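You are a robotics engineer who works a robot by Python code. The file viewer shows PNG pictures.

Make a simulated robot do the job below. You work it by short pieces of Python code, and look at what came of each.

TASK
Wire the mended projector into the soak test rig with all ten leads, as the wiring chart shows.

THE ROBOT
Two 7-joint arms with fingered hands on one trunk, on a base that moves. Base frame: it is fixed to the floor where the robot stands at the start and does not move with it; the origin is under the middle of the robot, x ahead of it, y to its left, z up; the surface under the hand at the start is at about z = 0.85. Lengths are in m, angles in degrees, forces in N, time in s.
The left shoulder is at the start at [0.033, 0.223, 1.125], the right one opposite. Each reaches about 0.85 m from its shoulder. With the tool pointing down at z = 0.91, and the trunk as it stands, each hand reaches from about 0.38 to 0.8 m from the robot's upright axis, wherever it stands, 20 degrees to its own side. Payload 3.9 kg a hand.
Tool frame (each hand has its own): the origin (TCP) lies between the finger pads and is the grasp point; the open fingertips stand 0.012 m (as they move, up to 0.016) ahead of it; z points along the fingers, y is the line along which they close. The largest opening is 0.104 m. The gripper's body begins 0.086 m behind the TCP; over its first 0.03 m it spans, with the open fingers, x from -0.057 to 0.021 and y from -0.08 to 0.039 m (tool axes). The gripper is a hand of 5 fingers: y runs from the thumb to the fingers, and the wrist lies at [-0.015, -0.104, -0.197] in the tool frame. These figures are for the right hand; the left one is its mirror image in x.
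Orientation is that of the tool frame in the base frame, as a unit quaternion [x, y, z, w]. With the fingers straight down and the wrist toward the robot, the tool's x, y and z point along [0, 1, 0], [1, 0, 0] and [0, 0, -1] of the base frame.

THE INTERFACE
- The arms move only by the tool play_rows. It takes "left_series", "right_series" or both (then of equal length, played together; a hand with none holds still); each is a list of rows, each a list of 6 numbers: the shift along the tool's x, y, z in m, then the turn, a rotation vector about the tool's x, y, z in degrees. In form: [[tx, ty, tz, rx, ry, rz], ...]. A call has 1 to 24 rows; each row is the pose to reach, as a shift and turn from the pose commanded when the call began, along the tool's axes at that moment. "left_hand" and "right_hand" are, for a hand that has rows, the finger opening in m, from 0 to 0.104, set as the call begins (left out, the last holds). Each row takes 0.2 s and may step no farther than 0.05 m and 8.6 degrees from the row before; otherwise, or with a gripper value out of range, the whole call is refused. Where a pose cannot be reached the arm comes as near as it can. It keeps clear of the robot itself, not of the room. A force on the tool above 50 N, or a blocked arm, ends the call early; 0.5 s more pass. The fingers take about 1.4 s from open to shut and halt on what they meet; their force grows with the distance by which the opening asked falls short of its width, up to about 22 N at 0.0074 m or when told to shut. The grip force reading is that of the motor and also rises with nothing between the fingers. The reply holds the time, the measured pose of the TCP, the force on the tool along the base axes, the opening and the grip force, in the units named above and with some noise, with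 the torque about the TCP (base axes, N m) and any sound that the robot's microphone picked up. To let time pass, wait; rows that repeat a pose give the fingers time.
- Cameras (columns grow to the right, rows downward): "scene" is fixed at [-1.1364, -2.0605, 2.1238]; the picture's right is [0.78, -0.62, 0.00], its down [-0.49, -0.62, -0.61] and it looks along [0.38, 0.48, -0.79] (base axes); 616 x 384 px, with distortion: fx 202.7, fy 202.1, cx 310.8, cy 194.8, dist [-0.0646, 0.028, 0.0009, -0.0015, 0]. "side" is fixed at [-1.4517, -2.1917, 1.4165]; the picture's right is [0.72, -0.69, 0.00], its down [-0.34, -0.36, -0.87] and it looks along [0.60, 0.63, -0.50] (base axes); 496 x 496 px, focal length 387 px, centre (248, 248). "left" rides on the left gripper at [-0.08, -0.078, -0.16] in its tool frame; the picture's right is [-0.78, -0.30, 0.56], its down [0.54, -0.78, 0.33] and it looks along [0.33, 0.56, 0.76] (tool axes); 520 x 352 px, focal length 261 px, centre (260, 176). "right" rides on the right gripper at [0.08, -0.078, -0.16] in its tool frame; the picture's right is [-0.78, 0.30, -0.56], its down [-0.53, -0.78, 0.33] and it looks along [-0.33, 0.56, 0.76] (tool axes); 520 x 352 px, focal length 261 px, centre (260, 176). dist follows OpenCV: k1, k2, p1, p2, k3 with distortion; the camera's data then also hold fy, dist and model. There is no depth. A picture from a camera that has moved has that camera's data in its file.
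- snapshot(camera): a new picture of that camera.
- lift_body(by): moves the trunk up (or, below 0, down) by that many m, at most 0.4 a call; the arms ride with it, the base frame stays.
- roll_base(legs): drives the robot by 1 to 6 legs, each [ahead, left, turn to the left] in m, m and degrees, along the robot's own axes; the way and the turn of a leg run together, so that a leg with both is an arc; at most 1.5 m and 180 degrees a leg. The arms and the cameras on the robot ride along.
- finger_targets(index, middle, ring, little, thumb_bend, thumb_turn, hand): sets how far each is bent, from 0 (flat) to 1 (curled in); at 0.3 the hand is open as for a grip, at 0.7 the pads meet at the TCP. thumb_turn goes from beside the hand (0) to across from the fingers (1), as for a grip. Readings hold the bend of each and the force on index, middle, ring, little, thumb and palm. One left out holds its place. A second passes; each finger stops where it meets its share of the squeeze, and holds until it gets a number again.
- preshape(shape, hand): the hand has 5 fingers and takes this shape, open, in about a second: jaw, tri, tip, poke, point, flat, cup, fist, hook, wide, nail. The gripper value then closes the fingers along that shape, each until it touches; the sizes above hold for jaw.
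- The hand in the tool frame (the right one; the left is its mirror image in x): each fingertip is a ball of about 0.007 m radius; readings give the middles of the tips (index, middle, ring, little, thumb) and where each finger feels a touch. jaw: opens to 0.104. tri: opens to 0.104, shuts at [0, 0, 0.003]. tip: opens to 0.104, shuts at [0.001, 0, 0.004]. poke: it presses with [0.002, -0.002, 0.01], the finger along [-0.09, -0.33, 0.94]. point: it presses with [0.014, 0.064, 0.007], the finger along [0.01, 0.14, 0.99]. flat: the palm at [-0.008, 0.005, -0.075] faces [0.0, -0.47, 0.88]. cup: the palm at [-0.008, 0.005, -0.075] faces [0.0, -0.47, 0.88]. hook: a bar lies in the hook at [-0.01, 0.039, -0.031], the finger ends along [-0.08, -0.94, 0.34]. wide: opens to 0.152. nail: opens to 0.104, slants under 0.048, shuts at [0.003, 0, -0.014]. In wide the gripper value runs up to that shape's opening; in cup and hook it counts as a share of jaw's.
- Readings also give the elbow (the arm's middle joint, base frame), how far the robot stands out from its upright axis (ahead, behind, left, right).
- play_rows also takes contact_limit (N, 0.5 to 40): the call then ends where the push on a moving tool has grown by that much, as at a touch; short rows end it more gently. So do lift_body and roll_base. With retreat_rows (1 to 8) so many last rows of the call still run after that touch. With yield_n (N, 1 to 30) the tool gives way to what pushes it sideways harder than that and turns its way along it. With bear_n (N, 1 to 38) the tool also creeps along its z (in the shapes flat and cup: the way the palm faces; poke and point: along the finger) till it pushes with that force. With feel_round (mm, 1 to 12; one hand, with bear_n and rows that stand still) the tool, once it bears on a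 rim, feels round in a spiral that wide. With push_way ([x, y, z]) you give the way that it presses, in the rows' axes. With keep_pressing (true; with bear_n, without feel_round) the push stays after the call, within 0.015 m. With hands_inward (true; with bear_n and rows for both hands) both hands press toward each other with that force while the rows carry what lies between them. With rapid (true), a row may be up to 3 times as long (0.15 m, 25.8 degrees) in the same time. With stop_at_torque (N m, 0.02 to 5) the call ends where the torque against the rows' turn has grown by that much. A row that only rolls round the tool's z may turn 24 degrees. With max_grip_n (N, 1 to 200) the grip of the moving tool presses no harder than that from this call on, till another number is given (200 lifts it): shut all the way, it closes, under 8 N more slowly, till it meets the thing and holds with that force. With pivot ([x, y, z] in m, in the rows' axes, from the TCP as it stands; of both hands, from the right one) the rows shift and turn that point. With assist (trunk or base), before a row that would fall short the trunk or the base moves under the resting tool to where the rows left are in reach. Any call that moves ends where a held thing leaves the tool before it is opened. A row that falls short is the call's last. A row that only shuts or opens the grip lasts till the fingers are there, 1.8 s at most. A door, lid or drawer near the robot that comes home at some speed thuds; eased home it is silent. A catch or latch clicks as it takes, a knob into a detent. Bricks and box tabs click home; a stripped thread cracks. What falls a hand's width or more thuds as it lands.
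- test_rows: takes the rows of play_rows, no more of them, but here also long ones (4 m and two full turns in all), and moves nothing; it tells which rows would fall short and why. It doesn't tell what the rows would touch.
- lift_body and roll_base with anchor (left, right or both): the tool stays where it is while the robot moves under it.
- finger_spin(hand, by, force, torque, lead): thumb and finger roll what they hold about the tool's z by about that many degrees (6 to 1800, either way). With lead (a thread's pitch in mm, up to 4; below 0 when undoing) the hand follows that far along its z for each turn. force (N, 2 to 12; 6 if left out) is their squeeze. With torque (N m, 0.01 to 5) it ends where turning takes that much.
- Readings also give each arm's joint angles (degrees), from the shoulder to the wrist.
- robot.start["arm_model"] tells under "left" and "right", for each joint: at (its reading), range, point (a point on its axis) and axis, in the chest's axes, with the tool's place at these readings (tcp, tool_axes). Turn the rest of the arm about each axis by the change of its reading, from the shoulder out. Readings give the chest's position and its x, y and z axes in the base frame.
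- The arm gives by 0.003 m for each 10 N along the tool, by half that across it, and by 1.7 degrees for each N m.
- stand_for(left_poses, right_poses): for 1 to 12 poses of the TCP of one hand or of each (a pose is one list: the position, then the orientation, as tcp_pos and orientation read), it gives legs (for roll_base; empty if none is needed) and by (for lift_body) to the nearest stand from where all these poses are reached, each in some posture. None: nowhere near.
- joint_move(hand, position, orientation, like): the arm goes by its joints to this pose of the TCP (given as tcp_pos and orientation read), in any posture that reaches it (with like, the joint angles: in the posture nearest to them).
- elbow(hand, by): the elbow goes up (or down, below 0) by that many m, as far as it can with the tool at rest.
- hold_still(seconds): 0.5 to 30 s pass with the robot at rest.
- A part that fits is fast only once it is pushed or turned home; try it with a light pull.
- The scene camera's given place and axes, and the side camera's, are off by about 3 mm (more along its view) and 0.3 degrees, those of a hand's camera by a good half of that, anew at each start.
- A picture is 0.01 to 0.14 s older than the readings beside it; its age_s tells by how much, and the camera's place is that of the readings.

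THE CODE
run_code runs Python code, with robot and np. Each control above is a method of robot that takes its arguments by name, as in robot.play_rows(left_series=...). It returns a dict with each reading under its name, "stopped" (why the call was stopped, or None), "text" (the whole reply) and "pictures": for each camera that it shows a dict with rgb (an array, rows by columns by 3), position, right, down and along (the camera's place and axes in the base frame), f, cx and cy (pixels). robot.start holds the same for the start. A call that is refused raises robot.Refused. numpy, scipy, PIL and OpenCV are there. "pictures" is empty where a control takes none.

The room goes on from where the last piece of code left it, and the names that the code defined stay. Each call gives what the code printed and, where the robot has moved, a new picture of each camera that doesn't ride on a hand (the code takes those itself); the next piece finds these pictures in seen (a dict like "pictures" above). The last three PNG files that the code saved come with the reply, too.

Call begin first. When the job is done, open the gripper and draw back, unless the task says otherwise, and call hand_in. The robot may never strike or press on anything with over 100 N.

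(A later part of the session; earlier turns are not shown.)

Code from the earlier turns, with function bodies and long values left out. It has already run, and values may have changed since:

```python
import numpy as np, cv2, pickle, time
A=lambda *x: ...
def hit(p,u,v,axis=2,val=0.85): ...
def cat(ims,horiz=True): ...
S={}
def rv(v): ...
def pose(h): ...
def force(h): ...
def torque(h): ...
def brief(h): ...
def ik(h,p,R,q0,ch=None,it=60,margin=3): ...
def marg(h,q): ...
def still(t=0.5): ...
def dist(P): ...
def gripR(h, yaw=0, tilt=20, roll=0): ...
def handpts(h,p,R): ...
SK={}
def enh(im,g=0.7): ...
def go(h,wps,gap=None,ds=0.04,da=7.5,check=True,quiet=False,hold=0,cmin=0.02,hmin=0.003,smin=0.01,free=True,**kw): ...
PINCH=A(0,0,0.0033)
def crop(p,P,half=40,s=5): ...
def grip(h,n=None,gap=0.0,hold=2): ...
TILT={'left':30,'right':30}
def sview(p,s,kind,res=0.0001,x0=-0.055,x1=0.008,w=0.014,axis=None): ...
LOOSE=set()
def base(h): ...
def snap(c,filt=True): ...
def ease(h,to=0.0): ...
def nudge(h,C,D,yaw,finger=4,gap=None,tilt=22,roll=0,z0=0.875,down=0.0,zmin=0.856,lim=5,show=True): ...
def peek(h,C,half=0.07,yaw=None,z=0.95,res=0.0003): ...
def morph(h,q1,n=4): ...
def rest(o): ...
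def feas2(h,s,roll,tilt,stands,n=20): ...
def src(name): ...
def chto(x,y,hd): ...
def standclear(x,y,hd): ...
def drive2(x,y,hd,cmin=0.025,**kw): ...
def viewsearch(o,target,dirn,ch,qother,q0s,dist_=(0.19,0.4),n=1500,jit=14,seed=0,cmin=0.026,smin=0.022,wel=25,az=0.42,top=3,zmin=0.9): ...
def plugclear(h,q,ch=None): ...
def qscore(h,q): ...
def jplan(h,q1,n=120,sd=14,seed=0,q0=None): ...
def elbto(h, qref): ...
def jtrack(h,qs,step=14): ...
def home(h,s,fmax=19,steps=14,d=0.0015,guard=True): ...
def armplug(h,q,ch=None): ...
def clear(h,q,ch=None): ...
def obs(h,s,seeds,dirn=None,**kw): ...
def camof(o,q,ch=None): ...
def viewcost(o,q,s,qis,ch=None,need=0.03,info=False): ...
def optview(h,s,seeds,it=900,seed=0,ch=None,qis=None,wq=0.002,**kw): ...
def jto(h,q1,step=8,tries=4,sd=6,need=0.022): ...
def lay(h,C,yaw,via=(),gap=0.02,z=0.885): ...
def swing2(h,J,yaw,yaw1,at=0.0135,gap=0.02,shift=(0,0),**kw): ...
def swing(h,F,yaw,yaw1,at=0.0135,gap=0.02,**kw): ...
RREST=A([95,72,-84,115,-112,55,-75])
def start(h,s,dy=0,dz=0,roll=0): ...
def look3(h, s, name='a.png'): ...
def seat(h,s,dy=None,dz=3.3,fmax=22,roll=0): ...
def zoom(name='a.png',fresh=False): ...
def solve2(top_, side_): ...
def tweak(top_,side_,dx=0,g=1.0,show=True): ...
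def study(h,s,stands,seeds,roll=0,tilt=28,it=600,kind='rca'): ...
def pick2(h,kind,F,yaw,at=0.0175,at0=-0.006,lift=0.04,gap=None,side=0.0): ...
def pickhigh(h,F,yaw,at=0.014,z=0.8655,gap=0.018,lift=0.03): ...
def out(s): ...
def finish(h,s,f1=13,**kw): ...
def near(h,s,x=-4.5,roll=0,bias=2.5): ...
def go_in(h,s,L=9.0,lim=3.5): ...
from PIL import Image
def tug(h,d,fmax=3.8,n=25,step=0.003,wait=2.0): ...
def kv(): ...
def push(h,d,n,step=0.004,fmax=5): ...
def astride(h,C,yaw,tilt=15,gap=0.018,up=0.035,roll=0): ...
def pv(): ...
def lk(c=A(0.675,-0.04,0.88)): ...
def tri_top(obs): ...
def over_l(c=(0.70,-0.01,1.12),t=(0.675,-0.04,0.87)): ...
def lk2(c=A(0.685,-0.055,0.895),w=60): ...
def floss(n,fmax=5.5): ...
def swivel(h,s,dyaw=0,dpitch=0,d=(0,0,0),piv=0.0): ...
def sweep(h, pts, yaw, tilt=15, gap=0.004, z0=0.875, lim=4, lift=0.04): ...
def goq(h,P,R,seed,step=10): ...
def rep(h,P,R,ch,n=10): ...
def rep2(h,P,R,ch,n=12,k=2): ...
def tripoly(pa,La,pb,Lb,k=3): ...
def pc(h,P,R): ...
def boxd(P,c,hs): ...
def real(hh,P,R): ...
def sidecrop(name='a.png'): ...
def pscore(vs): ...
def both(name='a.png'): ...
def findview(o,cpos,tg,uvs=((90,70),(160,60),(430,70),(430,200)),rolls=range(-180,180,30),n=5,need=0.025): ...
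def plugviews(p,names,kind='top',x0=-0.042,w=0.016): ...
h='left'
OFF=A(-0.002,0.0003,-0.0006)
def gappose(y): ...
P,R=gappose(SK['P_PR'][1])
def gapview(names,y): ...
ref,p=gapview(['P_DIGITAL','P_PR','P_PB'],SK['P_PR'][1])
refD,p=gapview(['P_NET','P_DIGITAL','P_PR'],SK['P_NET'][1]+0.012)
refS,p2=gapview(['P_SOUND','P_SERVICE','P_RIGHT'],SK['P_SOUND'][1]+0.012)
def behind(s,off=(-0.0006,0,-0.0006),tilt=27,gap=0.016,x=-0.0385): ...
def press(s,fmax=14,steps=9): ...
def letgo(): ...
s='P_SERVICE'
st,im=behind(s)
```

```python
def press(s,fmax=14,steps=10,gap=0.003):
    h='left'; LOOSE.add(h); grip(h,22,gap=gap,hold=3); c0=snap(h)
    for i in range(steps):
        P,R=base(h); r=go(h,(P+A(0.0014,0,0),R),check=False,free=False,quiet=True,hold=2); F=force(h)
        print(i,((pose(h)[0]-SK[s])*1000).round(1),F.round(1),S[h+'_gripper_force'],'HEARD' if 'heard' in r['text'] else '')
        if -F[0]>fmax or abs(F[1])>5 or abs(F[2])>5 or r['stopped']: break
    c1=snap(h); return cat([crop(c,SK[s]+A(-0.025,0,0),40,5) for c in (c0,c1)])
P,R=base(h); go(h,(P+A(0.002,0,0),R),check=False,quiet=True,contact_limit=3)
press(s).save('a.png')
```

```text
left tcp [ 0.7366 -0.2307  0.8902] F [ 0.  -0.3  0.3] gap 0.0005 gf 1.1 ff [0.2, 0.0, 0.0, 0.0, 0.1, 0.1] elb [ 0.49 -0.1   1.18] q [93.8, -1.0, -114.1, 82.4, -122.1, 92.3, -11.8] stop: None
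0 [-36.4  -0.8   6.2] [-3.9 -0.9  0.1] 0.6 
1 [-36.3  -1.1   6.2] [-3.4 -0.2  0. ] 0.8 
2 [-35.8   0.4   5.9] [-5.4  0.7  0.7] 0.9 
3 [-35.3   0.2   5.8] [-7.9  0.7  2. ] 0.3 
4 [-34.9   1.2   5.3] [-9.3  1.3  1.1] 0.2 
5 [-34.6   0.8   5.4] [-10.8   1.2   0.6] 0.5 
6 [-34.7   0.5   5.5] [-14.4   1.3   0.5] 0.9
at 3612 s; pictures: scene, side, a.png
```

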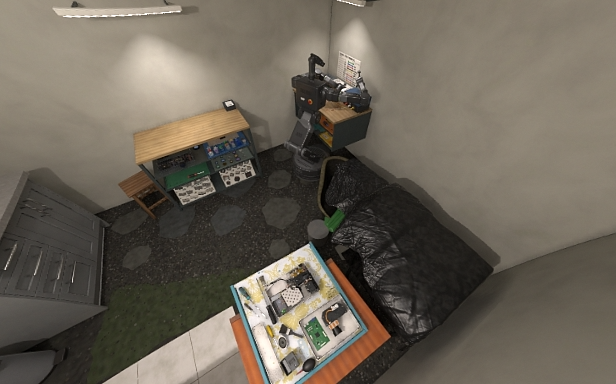

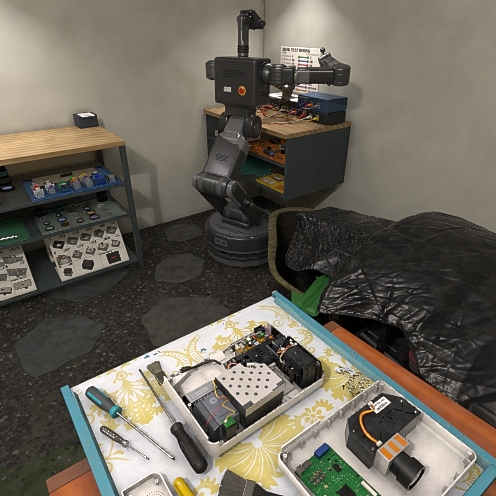

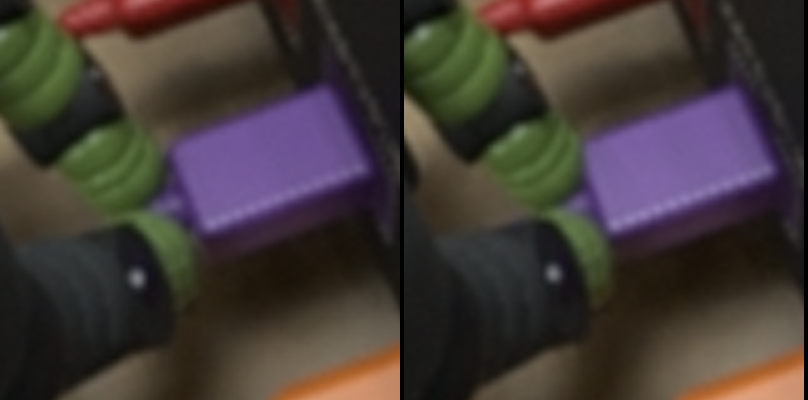

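```python
letgo(); newS,p2=gapview(['P_SOUND','P_SERVICE','P_RIGHT'],SK['P_SOUND'][1]+0.012); cat([refS,newS],horiz=False).save('a.png')
```

```text
left tcp [ 0.7383 -0.231   0.8898] F [-0.  -0.6  0.4] gap 0.0166 gf 0.0 ff [0.0, 0.0, 0.0, 0.0, 0.1, 0.0] elb [ 0.48 -0.1   1.17] q [92.8, -0.5, -112.2, 82.1, -123.5, 93.6, -12.9] stop: None
left tcp [ 0.7383 -0.231   0.8897] F [0.2 0.1 0.2] gap 0.0166 gf 0.0 ff [0.0, 0.1, 0.0, 0.0, 0.1, 0.0] elb [ 0.48 -0.1   1.17] q [92.8, -0.5, -112.2, 82.1, -123.5, 93.6, -12.9] stop: None
at 3623 s; pictures: scene, side, a.png
```

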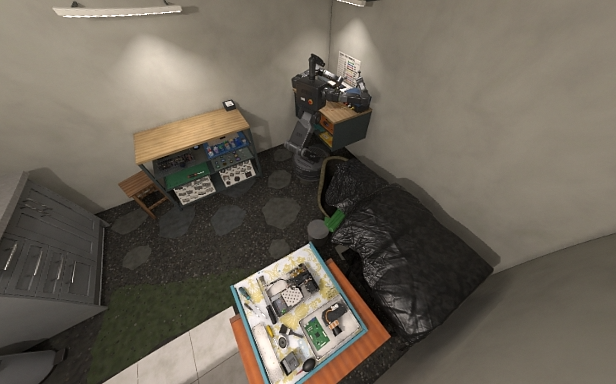

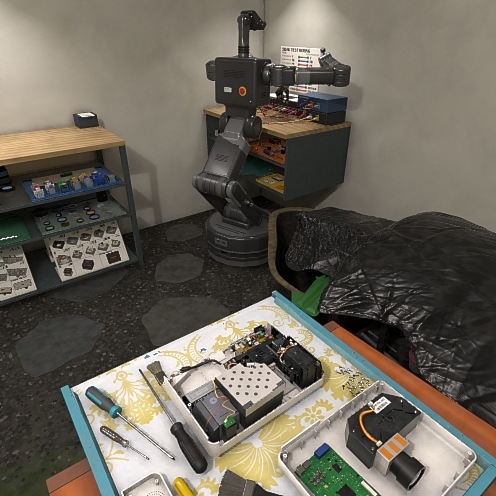

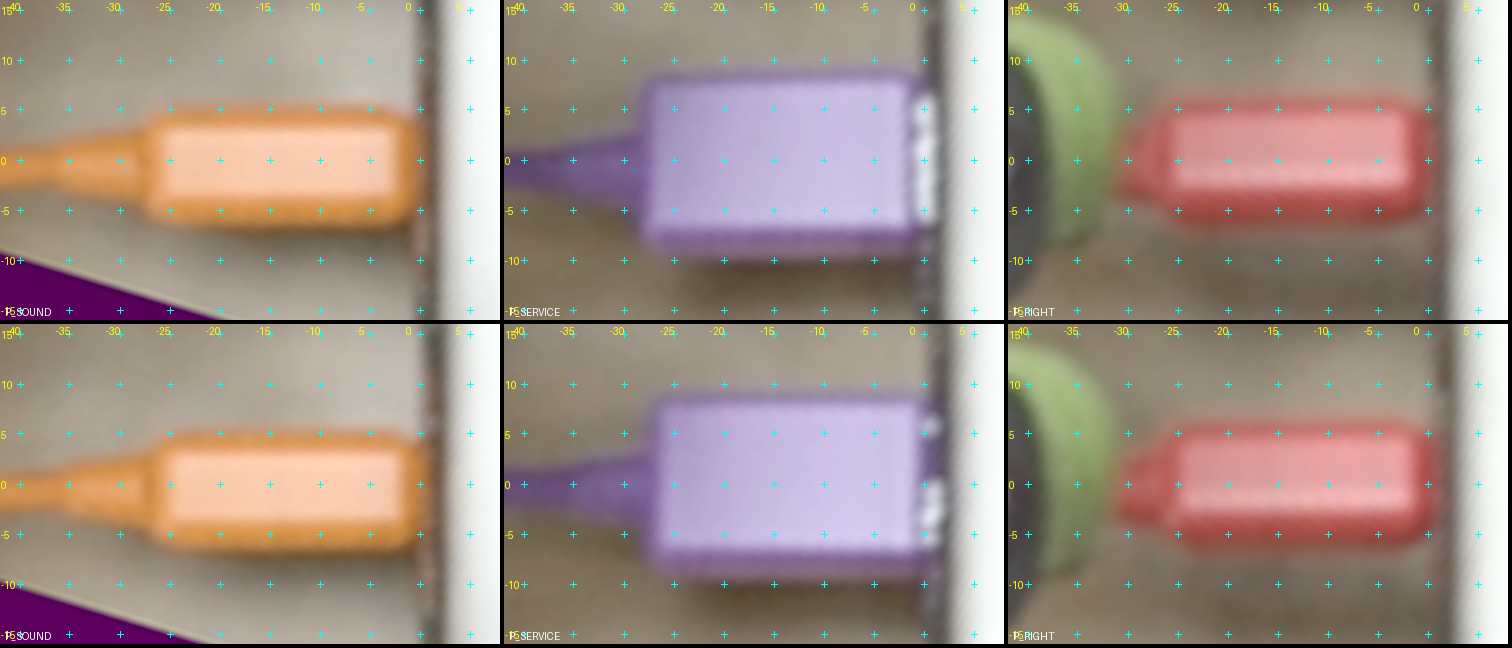

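```python
s='P_DIGITAL'; st,im=behind(s,off=(-0.0014,0,-0.0006),x=-0.037); im.save('b.png'); print(st)
if not st:
    press(s).save('c.png'); letgo(); newD,p=gapview(['P_NET','P_DIGITAL','P_PR'],SK['P_NET'][1]+0.012); cat([refD,newD],horiz=False).save('a.png')
```

```text
left tcp [ 0.7372 -0.0462  0.8889] F [0.5 1.1 0.5] gap 0.0171 gf 0.1 ff [0.0, 0.0, 0.0, 0.0, 0.0, 0.1] elb [0.42 0.02 1.18] q [95.0, 23.4, -115.3, 88.1, -130.5, 81.2, -24.4] stop: None
None
left tcp [ 0.7371 -0.0461  0.8891] F [-0.2 -0.4 -0.3] gap 0.0019 gf 0.0 ff [0.0, 0.1, 0.0, 0.1, 0.0, 0.0] elb [0.42 0.02 1.18] q [95.0, 23.5, -115.3, 88.1, -130.5, 81.2, -24.4] stop: None
0 [-35.9  -0.    5.6] [-0.6  0.1  0.2] 0.1 
1 [-34.7   0.5   6. ] [-3.6  0.   0.2] 0.0 
2 [-34.3   1.    6.1] [-4.9  0.4  0.4] 0.1 
3 [-34.7   2.5   5.8] [-7.5 -0.1  1.2] 0.0 
4 [-34.6   2.1   6. ] [-8.9 -0.2  0.9] 0.0 
5 [-34.2   2.3   5.9] [-11.3   0.6   1.8] 0.0 
6 [-34.    0.6   7. ] [-13.2  -1.5   1.8] 0.1 
7 [-33.5   0.4   6.5] [-14.8  -0.6   2. ] 4.0 
left tcp [ 0.7391 -0.0466  0.8901] F [ 1.   0.4 -0.1] gap 0.0156 gf 0.1 ff [0.1, 0.1, 0.1, 0.0, 0.1, 0.0] elb [0.42 0.02 1.18] q [94.9, 23.3, -115.1, 87.7, -130.4, 81.1, -24.5] stop: None
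left tcp [ 0.7391 -0.0466  0.8901] F [-0.   0.1  0.4] gap 0.0156 gf 0.1 ff [0.0, 0.0, 0.0, 0.0, 0.0, 0.0] elb [0.42 0.02 1.18] q [94.9, 23.3, -115.1, 87.7, -130.4, 81.1, -24.5] stop: None
at 3655 s; pictures: scene, side, b.png, c.png, a.png
```

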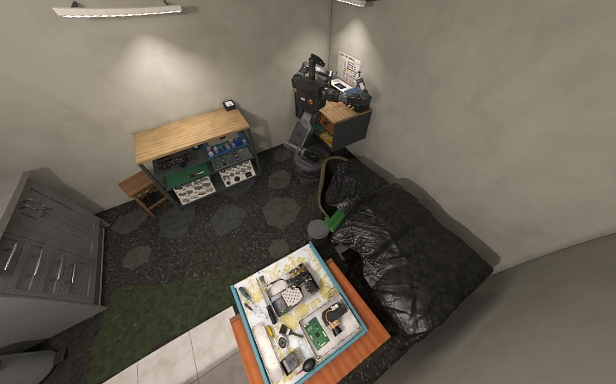

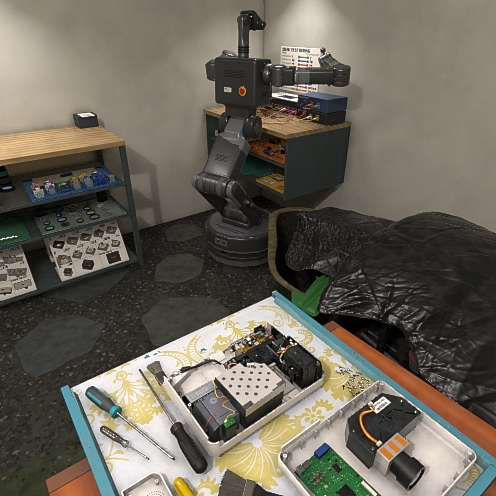

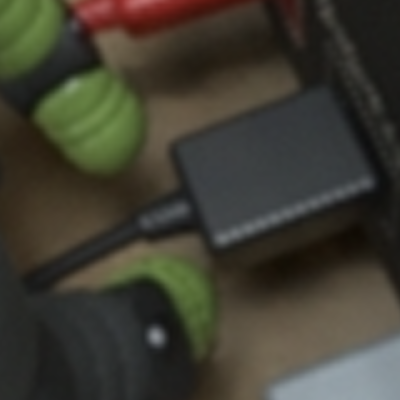

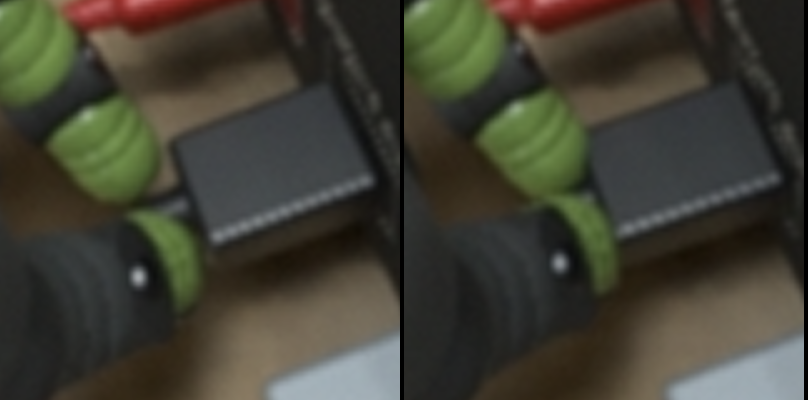

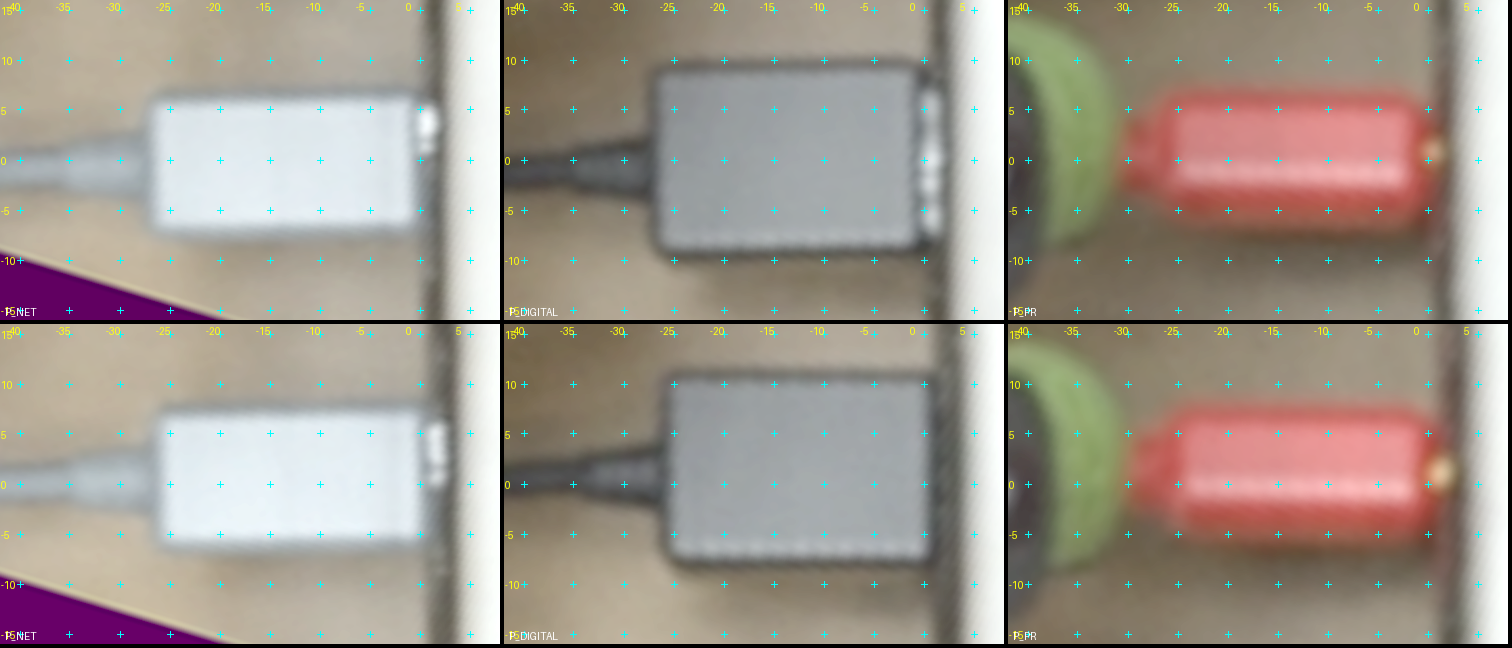

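```python
ims=[]
for s in ('P_PR','P_NET'):
    st,im=behind(s,off=(-0.0014,-0.0004,-0.0006),x=-0.037); print(s,st)
    if st: im.save('b.png'); break
    ims.append(press(s,fmax=13)); letgo()
else:
    newD2,p=gapview(['P_NET','P_DIGITAL','P_PR'],SK['P_NET'][1]+0.012); cat([newD,newD2],horiz=False).save('a.png'); cat(ims).save('b.png')
```

```text
left tcp [ 0.7382 -0.0106  0.89  ] F [ 0.4 -0.5  0. ] gap 0.0159 gf 0.1 ff [0.0, 0.1, 0.0, 0.0, 0.0, 0.0] elb [0.4  0.04 1.18] q [94.8, 27.5, -115.0, 87.0, -131.5, 78.1, -28.1] stop: None
P_PR None
left tcp [ 0.738  -0.0105  0.8902] F [0.4 0.  0.5] gap 0.0023 gf 1.2 ff [0.0, 0.0, 0.0, 0.1, 0.1, 0.0] elb [0.4  0.04 1.18] q [94.8, 27.6, -115.0, 87.0, -131.5, 78.1, -28.1] stop: None
0 [-36.9   0.4   5.8] [-1.6  0.6  1.3] 0.2 
1 [-35.6   1.7   5.5] [-2.3  0.6  0.4] 0.5 
2 [-35.1   1.1   6.2] [-4.6  0.8  0.7] 0.5 
3 [-34.7   1.2   6.1] [-5.   0.8  0.4] 0.7 
4 [-35.    1.3   6.7] [-8.6  0.4  0.6] 0.6 
5 [-34.8   1.8   6.7] [-8.3  0.1  1.7] 0.3 
6 [-33.9   1.7   5.7] [-12.    0.4   2.2] 0.4 
7 [-33.8   1.6   5.9] [-12.2   1.8   1.5] 0.5 
8 [-32.3   1.3   6.9] [-15.5   0.3   2.7] 0.3 
left tcp [ 0.7418 -0.0093  0.8895] F [ 0.6 -0.3 -0.4] gap 0.0182 gf 0.0 ff [0.1, 0.0, 0.1, 0.0, 0.0, 0.1] elb [0.4  0.04 1.18] q [94.9, 26.6, -115.7, 85.5, -130.9, 77.1, -28.2] stop: None
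left tcp [ 0.7418 -0.0094  0.8894] F [-0.1 -0.   0.2] gap 0.0182 gf 0.1 ff [0.0, 0.0, 0.0, 0.1, 0.0, 0.0] elb [0.4  0.04 1.18] q [94.9, 26.6, -115.7, 85.5, -130.9, 77.1, -28.2] stop: None
left tcp [ 0.737  -0.0821  0.8887] F [ 0.  -0.2 -0.1] gap 0.0173 gf 0.1 ff [0.0, 0.0, 0.0, 0.0, 0.0, 0.1] elb [0.43 0.01 1.18] q [93.9, 19.6, -114.0, 88.4, -129.9, 84.5, -21.7] stop: None
P_NET None
left tcp [ 0.7368 -0.0817  0.8888] F [ 1.  -0.8  0.8] gap 0.0045 gf 5.2 ff [0.0, 0.1, 0.0, 0.0, 0.1, 0.1] elb [0.43 0.01 1.18] q [94.0, 19.5, -114.2, 88.6, -130.3, 84.7, -21.4] stop: None
0 [-37.    2.    5.3] [-1.1  0.3  1.5] 5.1 
1 [-37.3   2.2   5.8] [-4.7  0.2  0.3] 5.2 
2 [-36.8   1.9   6. ] [-5.8 -0.1  0. ] 5.5 
3 [-36.4   1.4   6.1] [-6.5 -0.3  0.3] 5.3 
4 [-36.    1.7   5.4] [-9.4  0.1  0.8] 5.1 
5 [-35.8   0.9   6.2] [-10.5  -1.4   0.4] 5.6 
6 [-35.3   0.9   6.7] [-13.1  -1.6   0.3] 5.6 
left tcp [ 0.7396 -0.0827  0.8903] F [-0.1 -0.1  0.1] gap 0.0176 gf 0.1 ff [0.0, 0.0, 0.0, 0.0, 0.0, 0.0] elb [0.43 0.   1.18] q [93.9, 19.3, -114.0, 88.0, -130.2, 84.4, -21.6] stop: None
left tcp [ 0.7396 -0.0826  0.8903] F [0.6 0.1 0.3] gap 0.0176 gf 0.0 ff [0.0, 0.0, 0.0, 0.1, 0.1, 0.0] elb [0.43 0.   1.18] q [93.9, 19.3, -114.0, 88.0, -130.2, 84.4, -21.6] stop: None
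at 3704 s; pictures: scene, side, a.png, b.png
```

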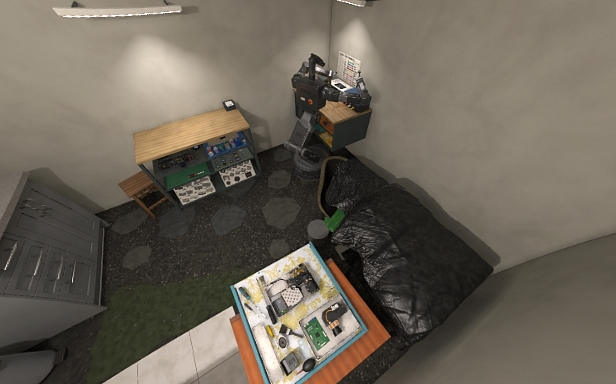

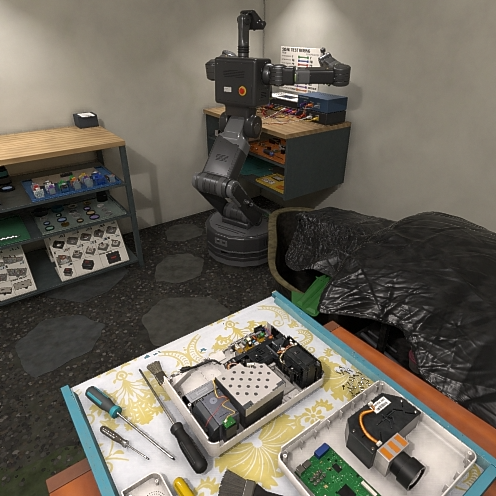

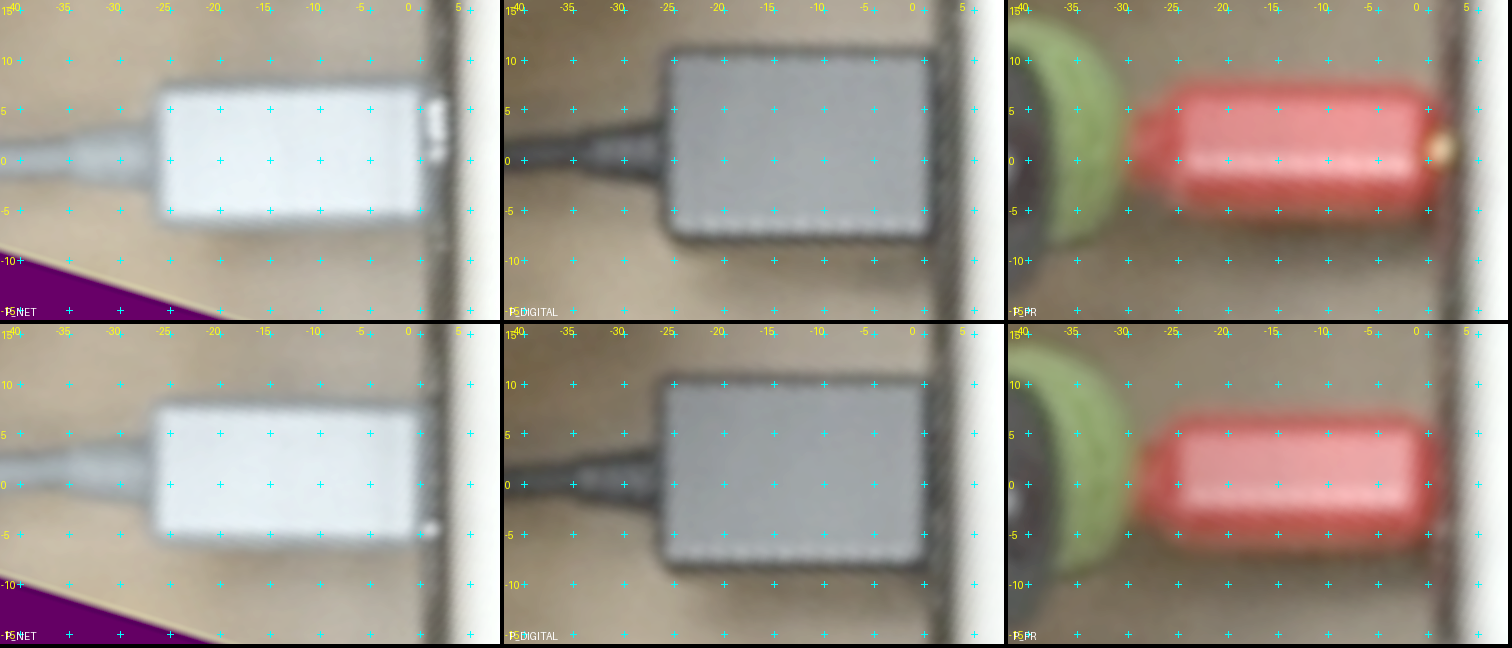

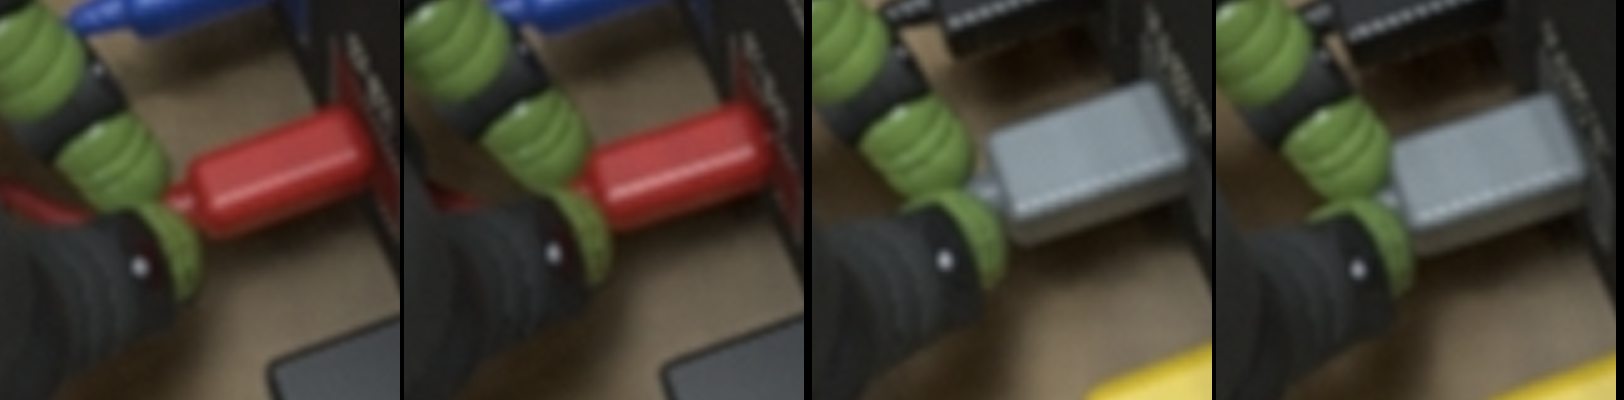

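```python
r1,p=gapview(['P_LEFT','P_VIDEO','P_NET'],SK['P_LEFT'][1]+0.012)
r2,p=gapview(['P_PR','P_PB','P_Y'],SK['P_PB'][1]+0.012)
R=gripR(h,0,2); go(h,[(A(0.715,0.15,0.945),gripR(h,0,10)),(A(0.697,0.225,0.935),R)],quiet=True,contact_limit=5); still(); brief(h); pg=snap(h); print(pg['position'])
cat([r1,r2],horiz=False).save('a.png')
cat([plugviews(pg,['G_Y','G_PB']),plugviews(pg,['G_PR','G_DIGITAL'],w=0.022)],horiz=False).save('b.png'); Image.fromarray(pg['rgb']).resize((1300,880),Image.BICUBIC).save('c.png')
```

```text
left tcp [0.6959 0.2263 0.9353] F [ 0.6  0.1 -0.2] gap 0.019 gf 0.0 ff [0.0, 0.0, 0.0, 0.0, 0.0, 0.1] elb [0.38 0.06 1.19] q [96.7, 32.4, -113.3, 47.2, -110.8, 73.5, -87.6] stop: None
[0.7704 0.1468 1.0964]
at 3724 s; pictures: scene, side, a.png, b.png, c.png
```

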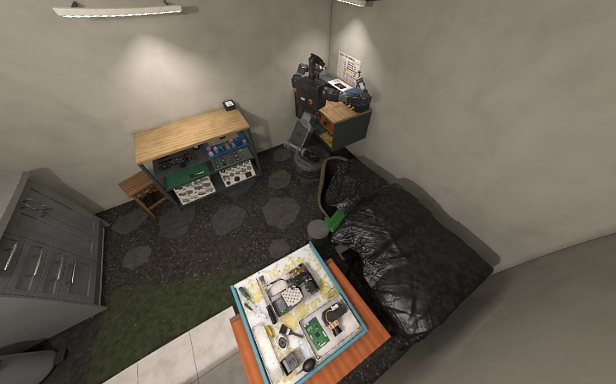

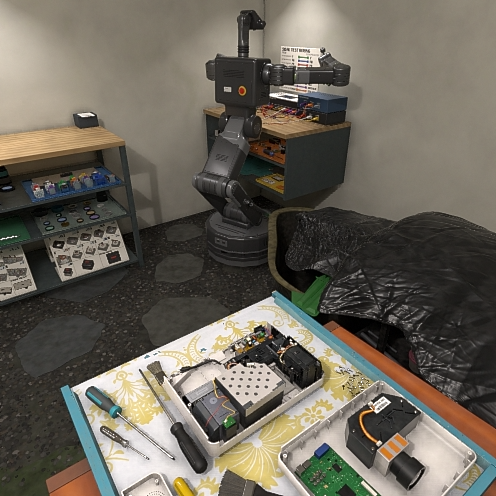

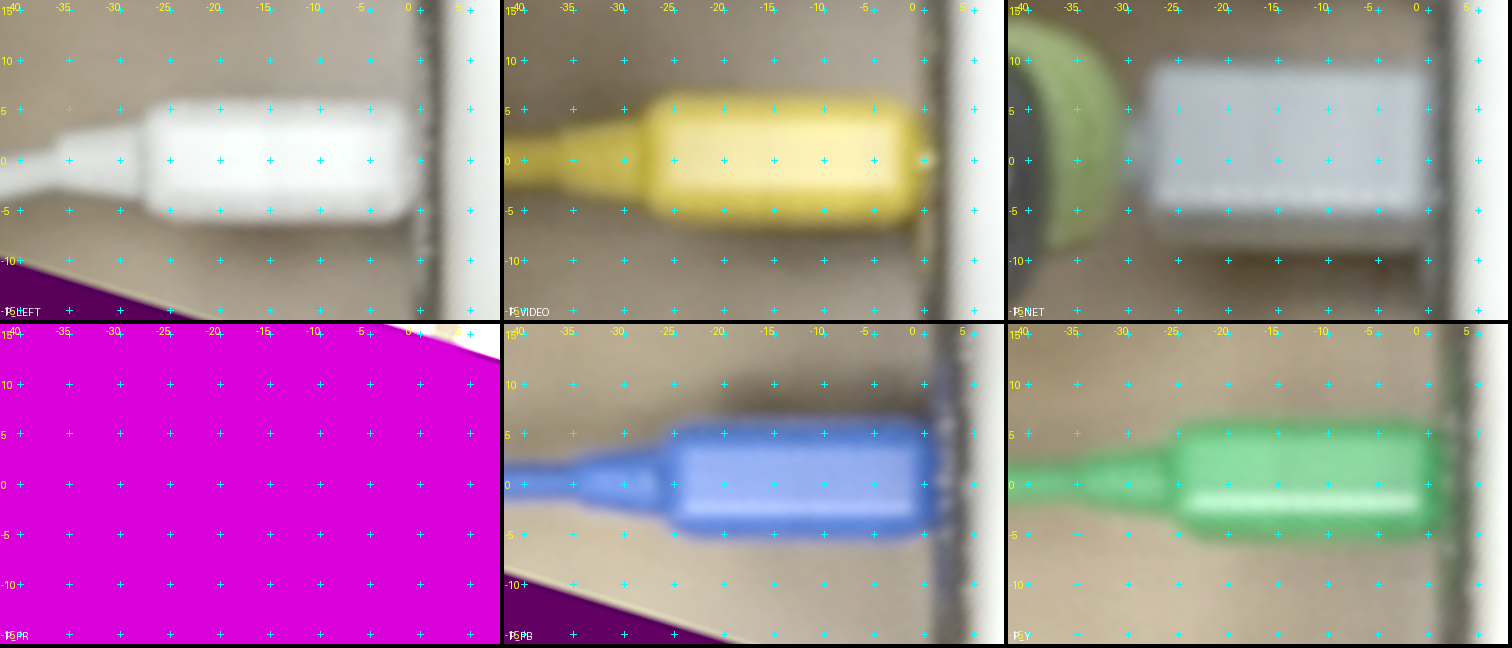

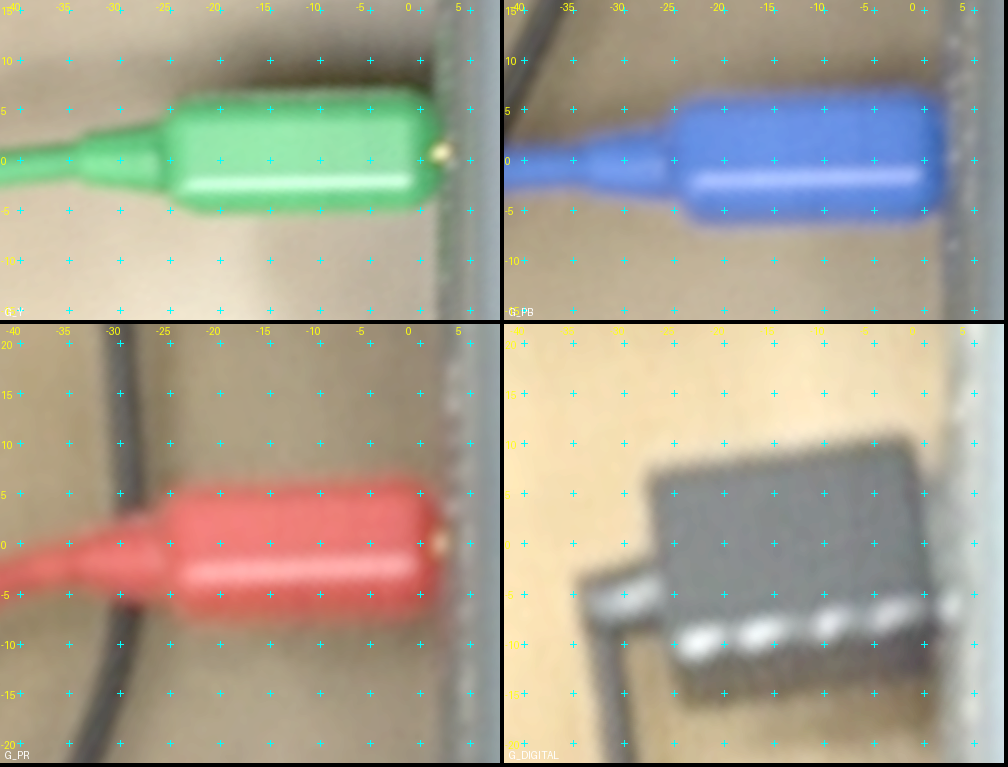

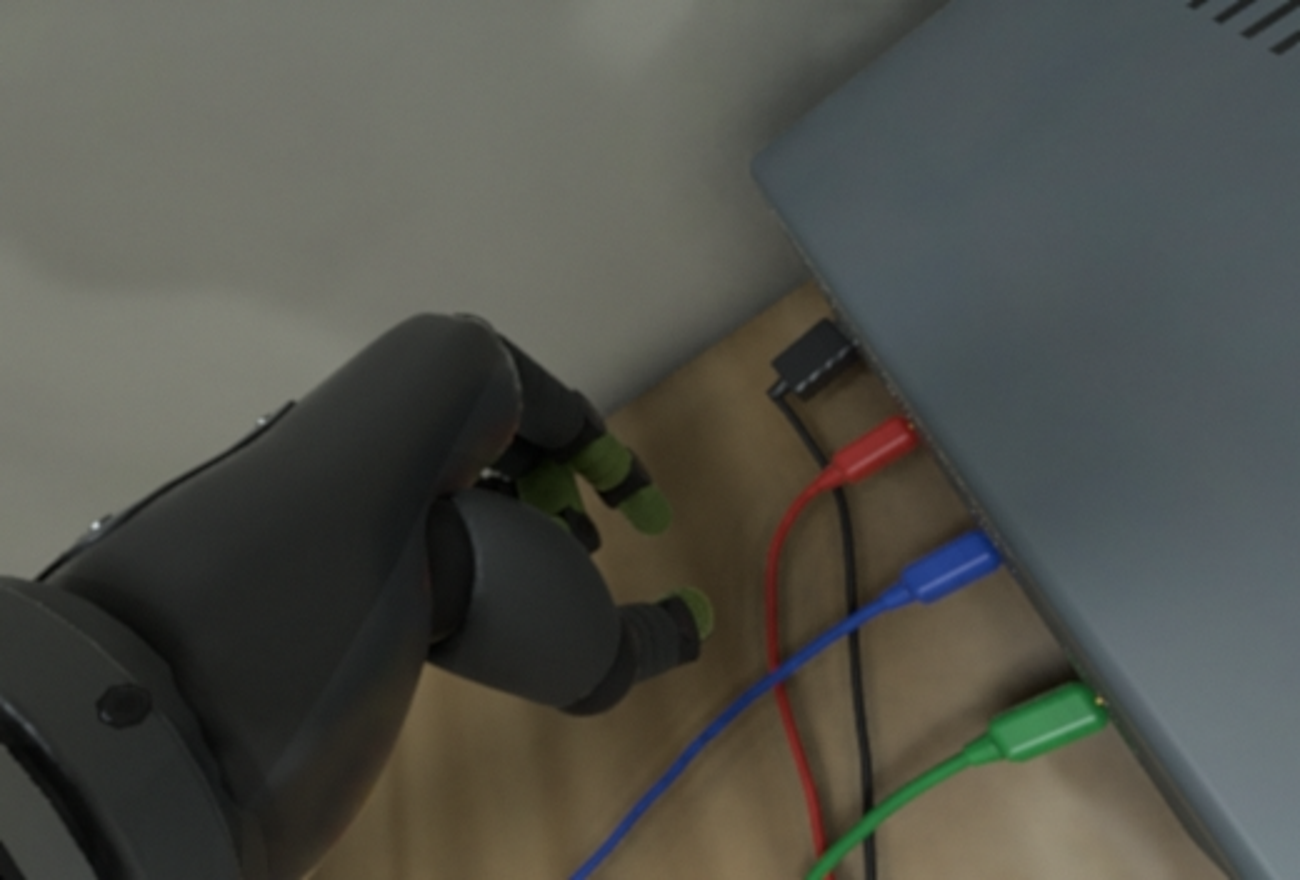

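```python
print(SK['G_DIGITAL'],SK['G_PR'], [round(float(dist(A([[0.6,y,1.0]]))[0]),4) for y in (0.25,0.3)])
# wall position from the picture: foot of the wall on the bench top
for u,v in [(606/2.5,415/2.5),(700/2.5,352/2.5),(800/2.5,285/2.5)]: print(hit(pg,u,v,val=0.8505))
q0=A(S['left_joint angles']); s='G_DIGITAL'
for ro in (0,-10,-20,-30):
    for yw in (0,7):
        R=gripR(h,yw,27,ro); P=SK[s]+A(-0.016,-0.002,0.003)-R@PINCH
        q,e=ik(h,P,R,q0); P_,r_=handpts(h,P,R); d=P_[:,1]+r_; i=np.argmax(d)
        dpr=(boxd(P_,SK['G_PR']-A(0.018,0,0),(0.018,0.006,0.006))-r_).min()
        print(ro,yw,q.round(),'e%.4f m%.0f clear %.3f'%(e,marg(h,q),clear(h,q)),'ymax %.4f'%d.max(),'PR %.3f'%dpr,'z min %.3f'%(P_[:,2]-r_).min())
```

```text
[0.7745 0.2914 0.8836] [0.7745 0.2451 0.8836] [0.1, 0.05]
[0.6567 0.3521 0.8505]
[0.7159 0.3511 0.8505]
[0.7722 0.3501 0.8505]
0 0 [  84.   28. -107.   24. -110.   42.  -86.] e0.0001 m22 clear 0.041 ymax 0.3334 PR 0.016 z min 0.880
0 7 [  84.   24. -107.   19. -112.   46.  -80.] e0.0002 m17 clear 0.037 ymax 0.3316 PR 0.016 z min 0.880
-10 0 [  86.   30. -115.   36. -127.   43.  -66.] e0.0000 m32 clear 0.038 ymax 0.3265 PR 0.016 z min 0.877
-10 7 [  85.   26. -115.   30. -126.   48.  -63.] e0.0000 m28 clear 0.033 ymax 0.3248 PR 0.017 z min 0.877
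-20 0 [  86.   30. -121.   40. -142.   47.  -51.] e0.0000 m22 clear 0.035 ymax 0.3188 PR 0.017 z min 0.875
-20 7 [  85.   25. -121.   33. -137.   52.  -52.] e0.0001 m26 clear 0.028 ymax 0.3171 PR 0.017 z min 0.875
-30 0 [  84.   28. -125.   41. -153.   52.  -42.] e0.0000 m11 clear 0.033 ymax 0.3105 PR 0.013 z min 0.872
-30 7 [  82.   22. -125.   32. -146.   56.  -45.] e0.0000 m18 clear 0.024 ymax 0.3091 PR 0.014 z min 0.872
at 3724 s; pictures: none, as the robot has not moved
```

```python
s='G_DIGITAL'; OFF=A(-0.0023,0.0003,-0.0005)
R=gripR(h,5,27,-4); Pn=SK[s]+A(-0.018,-0.0015,0.002)-OFF-R@PINCH
r=go(h,[(A(0.72,0.25,0.945),gripR(h,3,18,-2)),(Pn+A(-0.006,-0.006,0.045),R)],gap=0.026,ds=0.008,contact_limit=4,quiet=True); still(); brief(h); c0=snap(h)
r=go(h,[(Pn+A(0,0,0.02),R)],ds=0.004,contact_limit=3,quiet=True,check=False); still(); brief(h); c1=snap(h)
cat([crop(c,SK[s]+A(-0.025,0,0),50,6) for c in (c0,c1)]).save('a.png'); Image.fromarray(c1['rgb']).resize((1040,704)).save('b.png')
```

```text
left tcp [0.7504 0.2833 0.9336] F [-0.6 -0.3  0.2] gap 0.0249 gf 0.1 ff [0.1, 0.1, 0.0, 0.1, 0.0, 0.0] elb [0.38 0.06 1.17] q [91.4, 33.3, -111.4, 40.4, -120.7, 51.9, -69.0] stop: None
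left tcp [0.7567 0.2907 0.9091] F [ 0.5 -0.6 -0.1] gap 0.0249 gf 0.1 ff [0.1, 0.0, 0.1, 0.0, 0.0, 0.1] elb [0.39 0.05 1.15] q [87.3, 29.5, -110.6, 31.8, -119.3, 47.5, -72.0] stop: None
at 3731 s; pictures: scene, side, a.png, b.png
```

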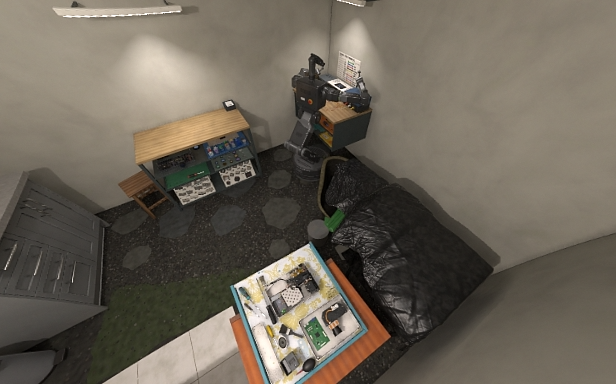

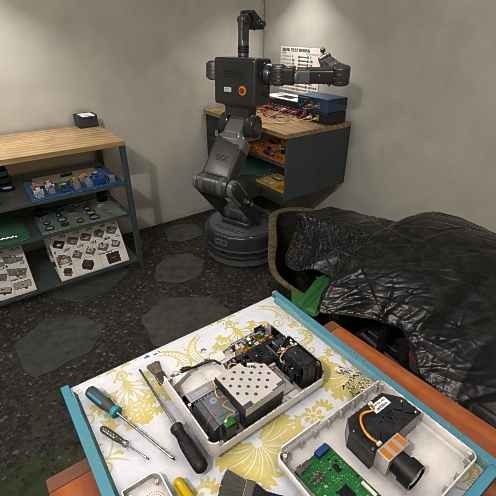

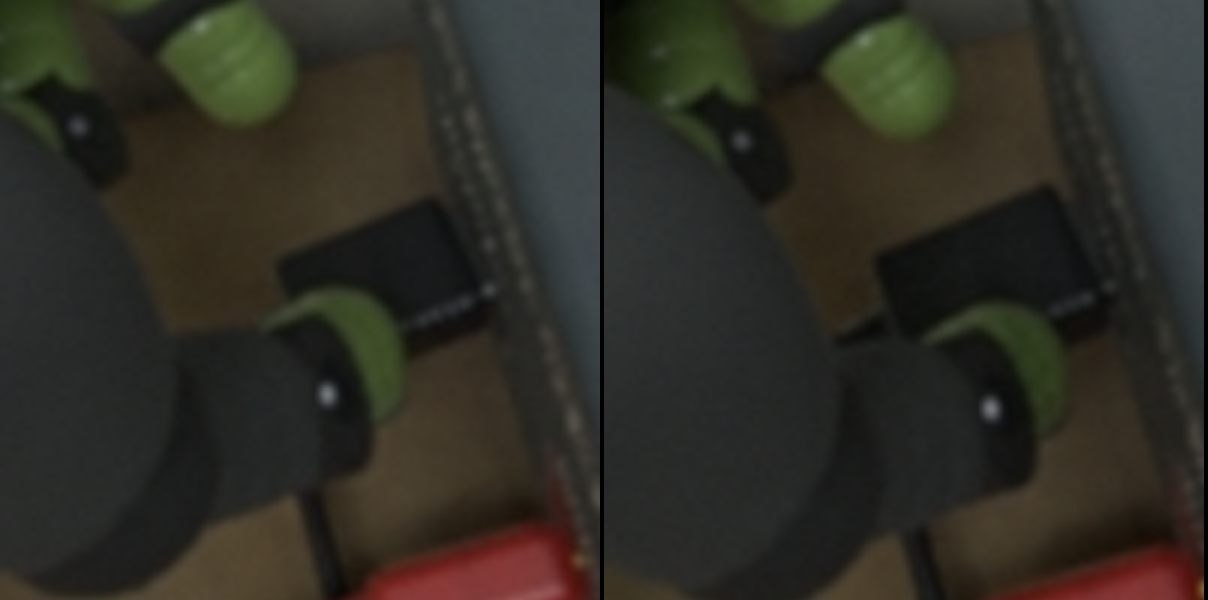

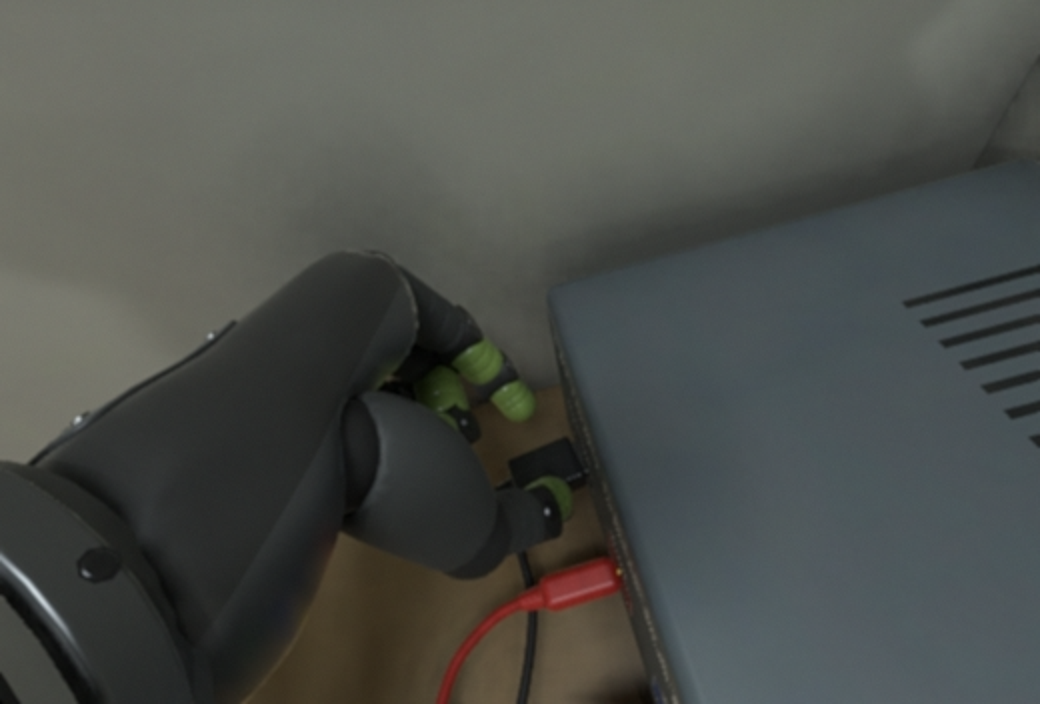

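```python
r=go(h,[(Pn,R)],ds=0.002,contact_limit=2.5,quiet=True,check=False); still(); brief(h); c1=snap(h); print(r['stopped'],S['left_finger forces'])
cat([enh(crop(c1,SK[s]+A(-0.02,0,0),40,7),0.6),enh(sview(c1,s,'top',x0=-0.045,w=0.028),0.6)]).save('a.png')
```

```text
left tcp [0.7563 0.2891 0.8881] F [ 0.2 -0.5 -0.4] gap 0.0249 gf 0.0 ff [0.0, 0.0, 0.0, 0.0, 0.0, 0.1] elb [0.4  0.04 1.13] q [84.9, 28.1, -110.4, 29.0, -119.4, 45.6, -71.0] stop: None
None [0.0, 0.0, 0.0, 0.0, 0.0, 0.1]
at 3734 s; pictures: scene, side, a.png
```

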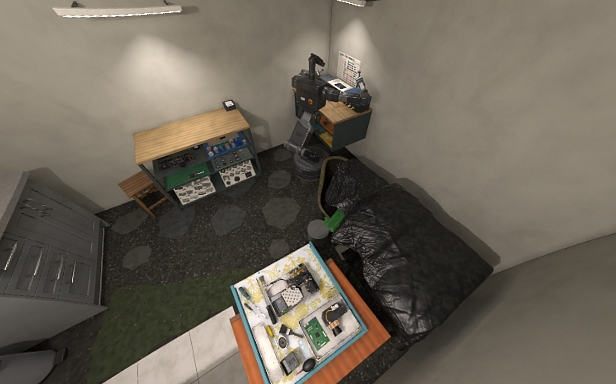

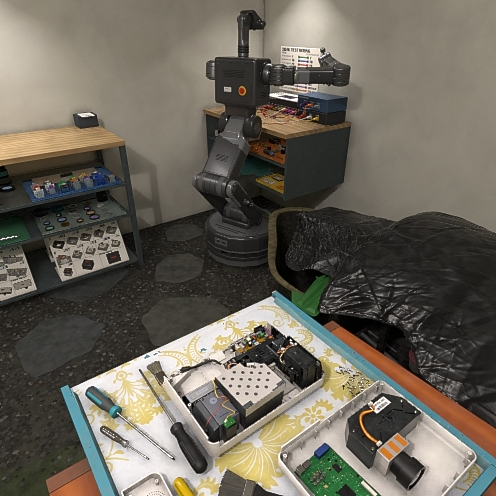

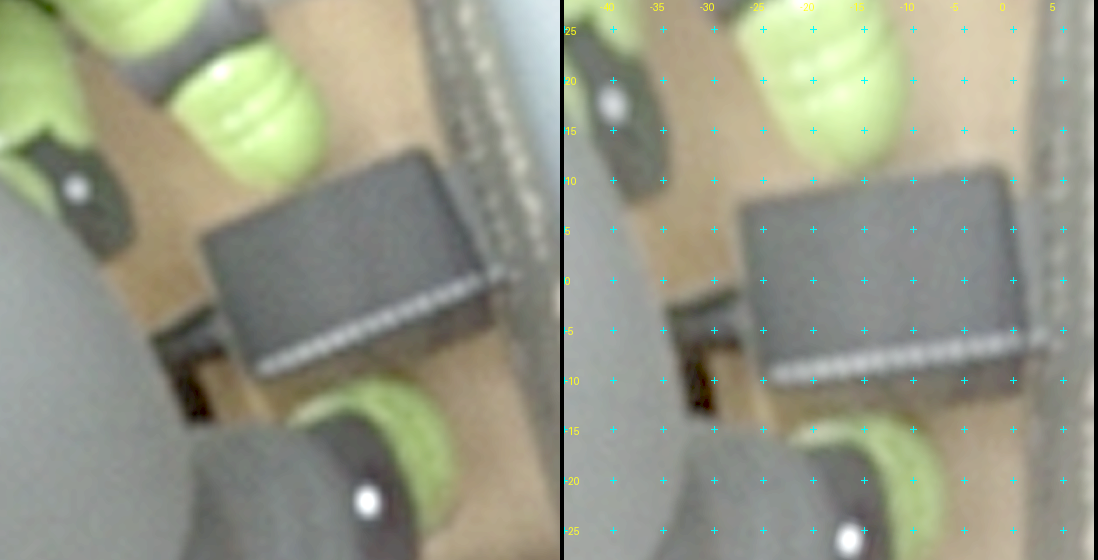

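```python
LOOSE.add(h); grip(h,6); grip(h,22); still(); print(force(h).round(1))
piv=SK[s]-OFF; ims=[enh(sview(snap(h),s,'top',x0=-0.04,w=0.02),0.6)]
for k in range(2):
    P,R=base(h); Rz=rv([0,0,-3.5]); go(h,(piv+Rz@(P-piv)+A(0.0007,0,0),Rz@R),check=False,free=False,quiet=True,hold=2); still()
    print(((pose(h)[0]-SK[s])*1000).round(1),force(h).round(1),torque(h).round(2),S[h+'_gripper_force']); ims.append(enh(sview(snap(h),s,'top',x0=-0.04,w=0.02),0.6))
cat(ims).save('a.png')
```

```text
left tcp [0.7566 0.2893 0.8889] F [-0.4 -0.2 -0.7] gap 0.0147 gf 5.9 ff [5.5, 0.0, 0.1, 0.0, 5.9, 0.1] elb [0.4  0.04 1.13] q [84.8, 27.9, -110.3, 28.4, -119.1, 45.6, -71.5] stop: None
left tcp [0.7567 0.2894 0.8889] F [-0.4  1.   0.4] gap 0.014 gf 22.5 ff [20.6, 0.0, 0.1, 0.1, 20.4, 0.0] elb [0.4  0.04 1.13] q [84.8, 27.9, -110.3, 28.4, -119.1, 45.6, -71.5] stop: None
[-0.2  0.5 -0.2]
[-17.7  -0.6   5.6] [-0.7  2.   0.2] [-0.03  0.01  0.06] 22.0
[-16.8   1.3   5. ] [-2.6  0.5 -0.5] [ 0.01 -0.05  0.04] 21.8
at 3740 s; pictures: scene, side, a.png
```

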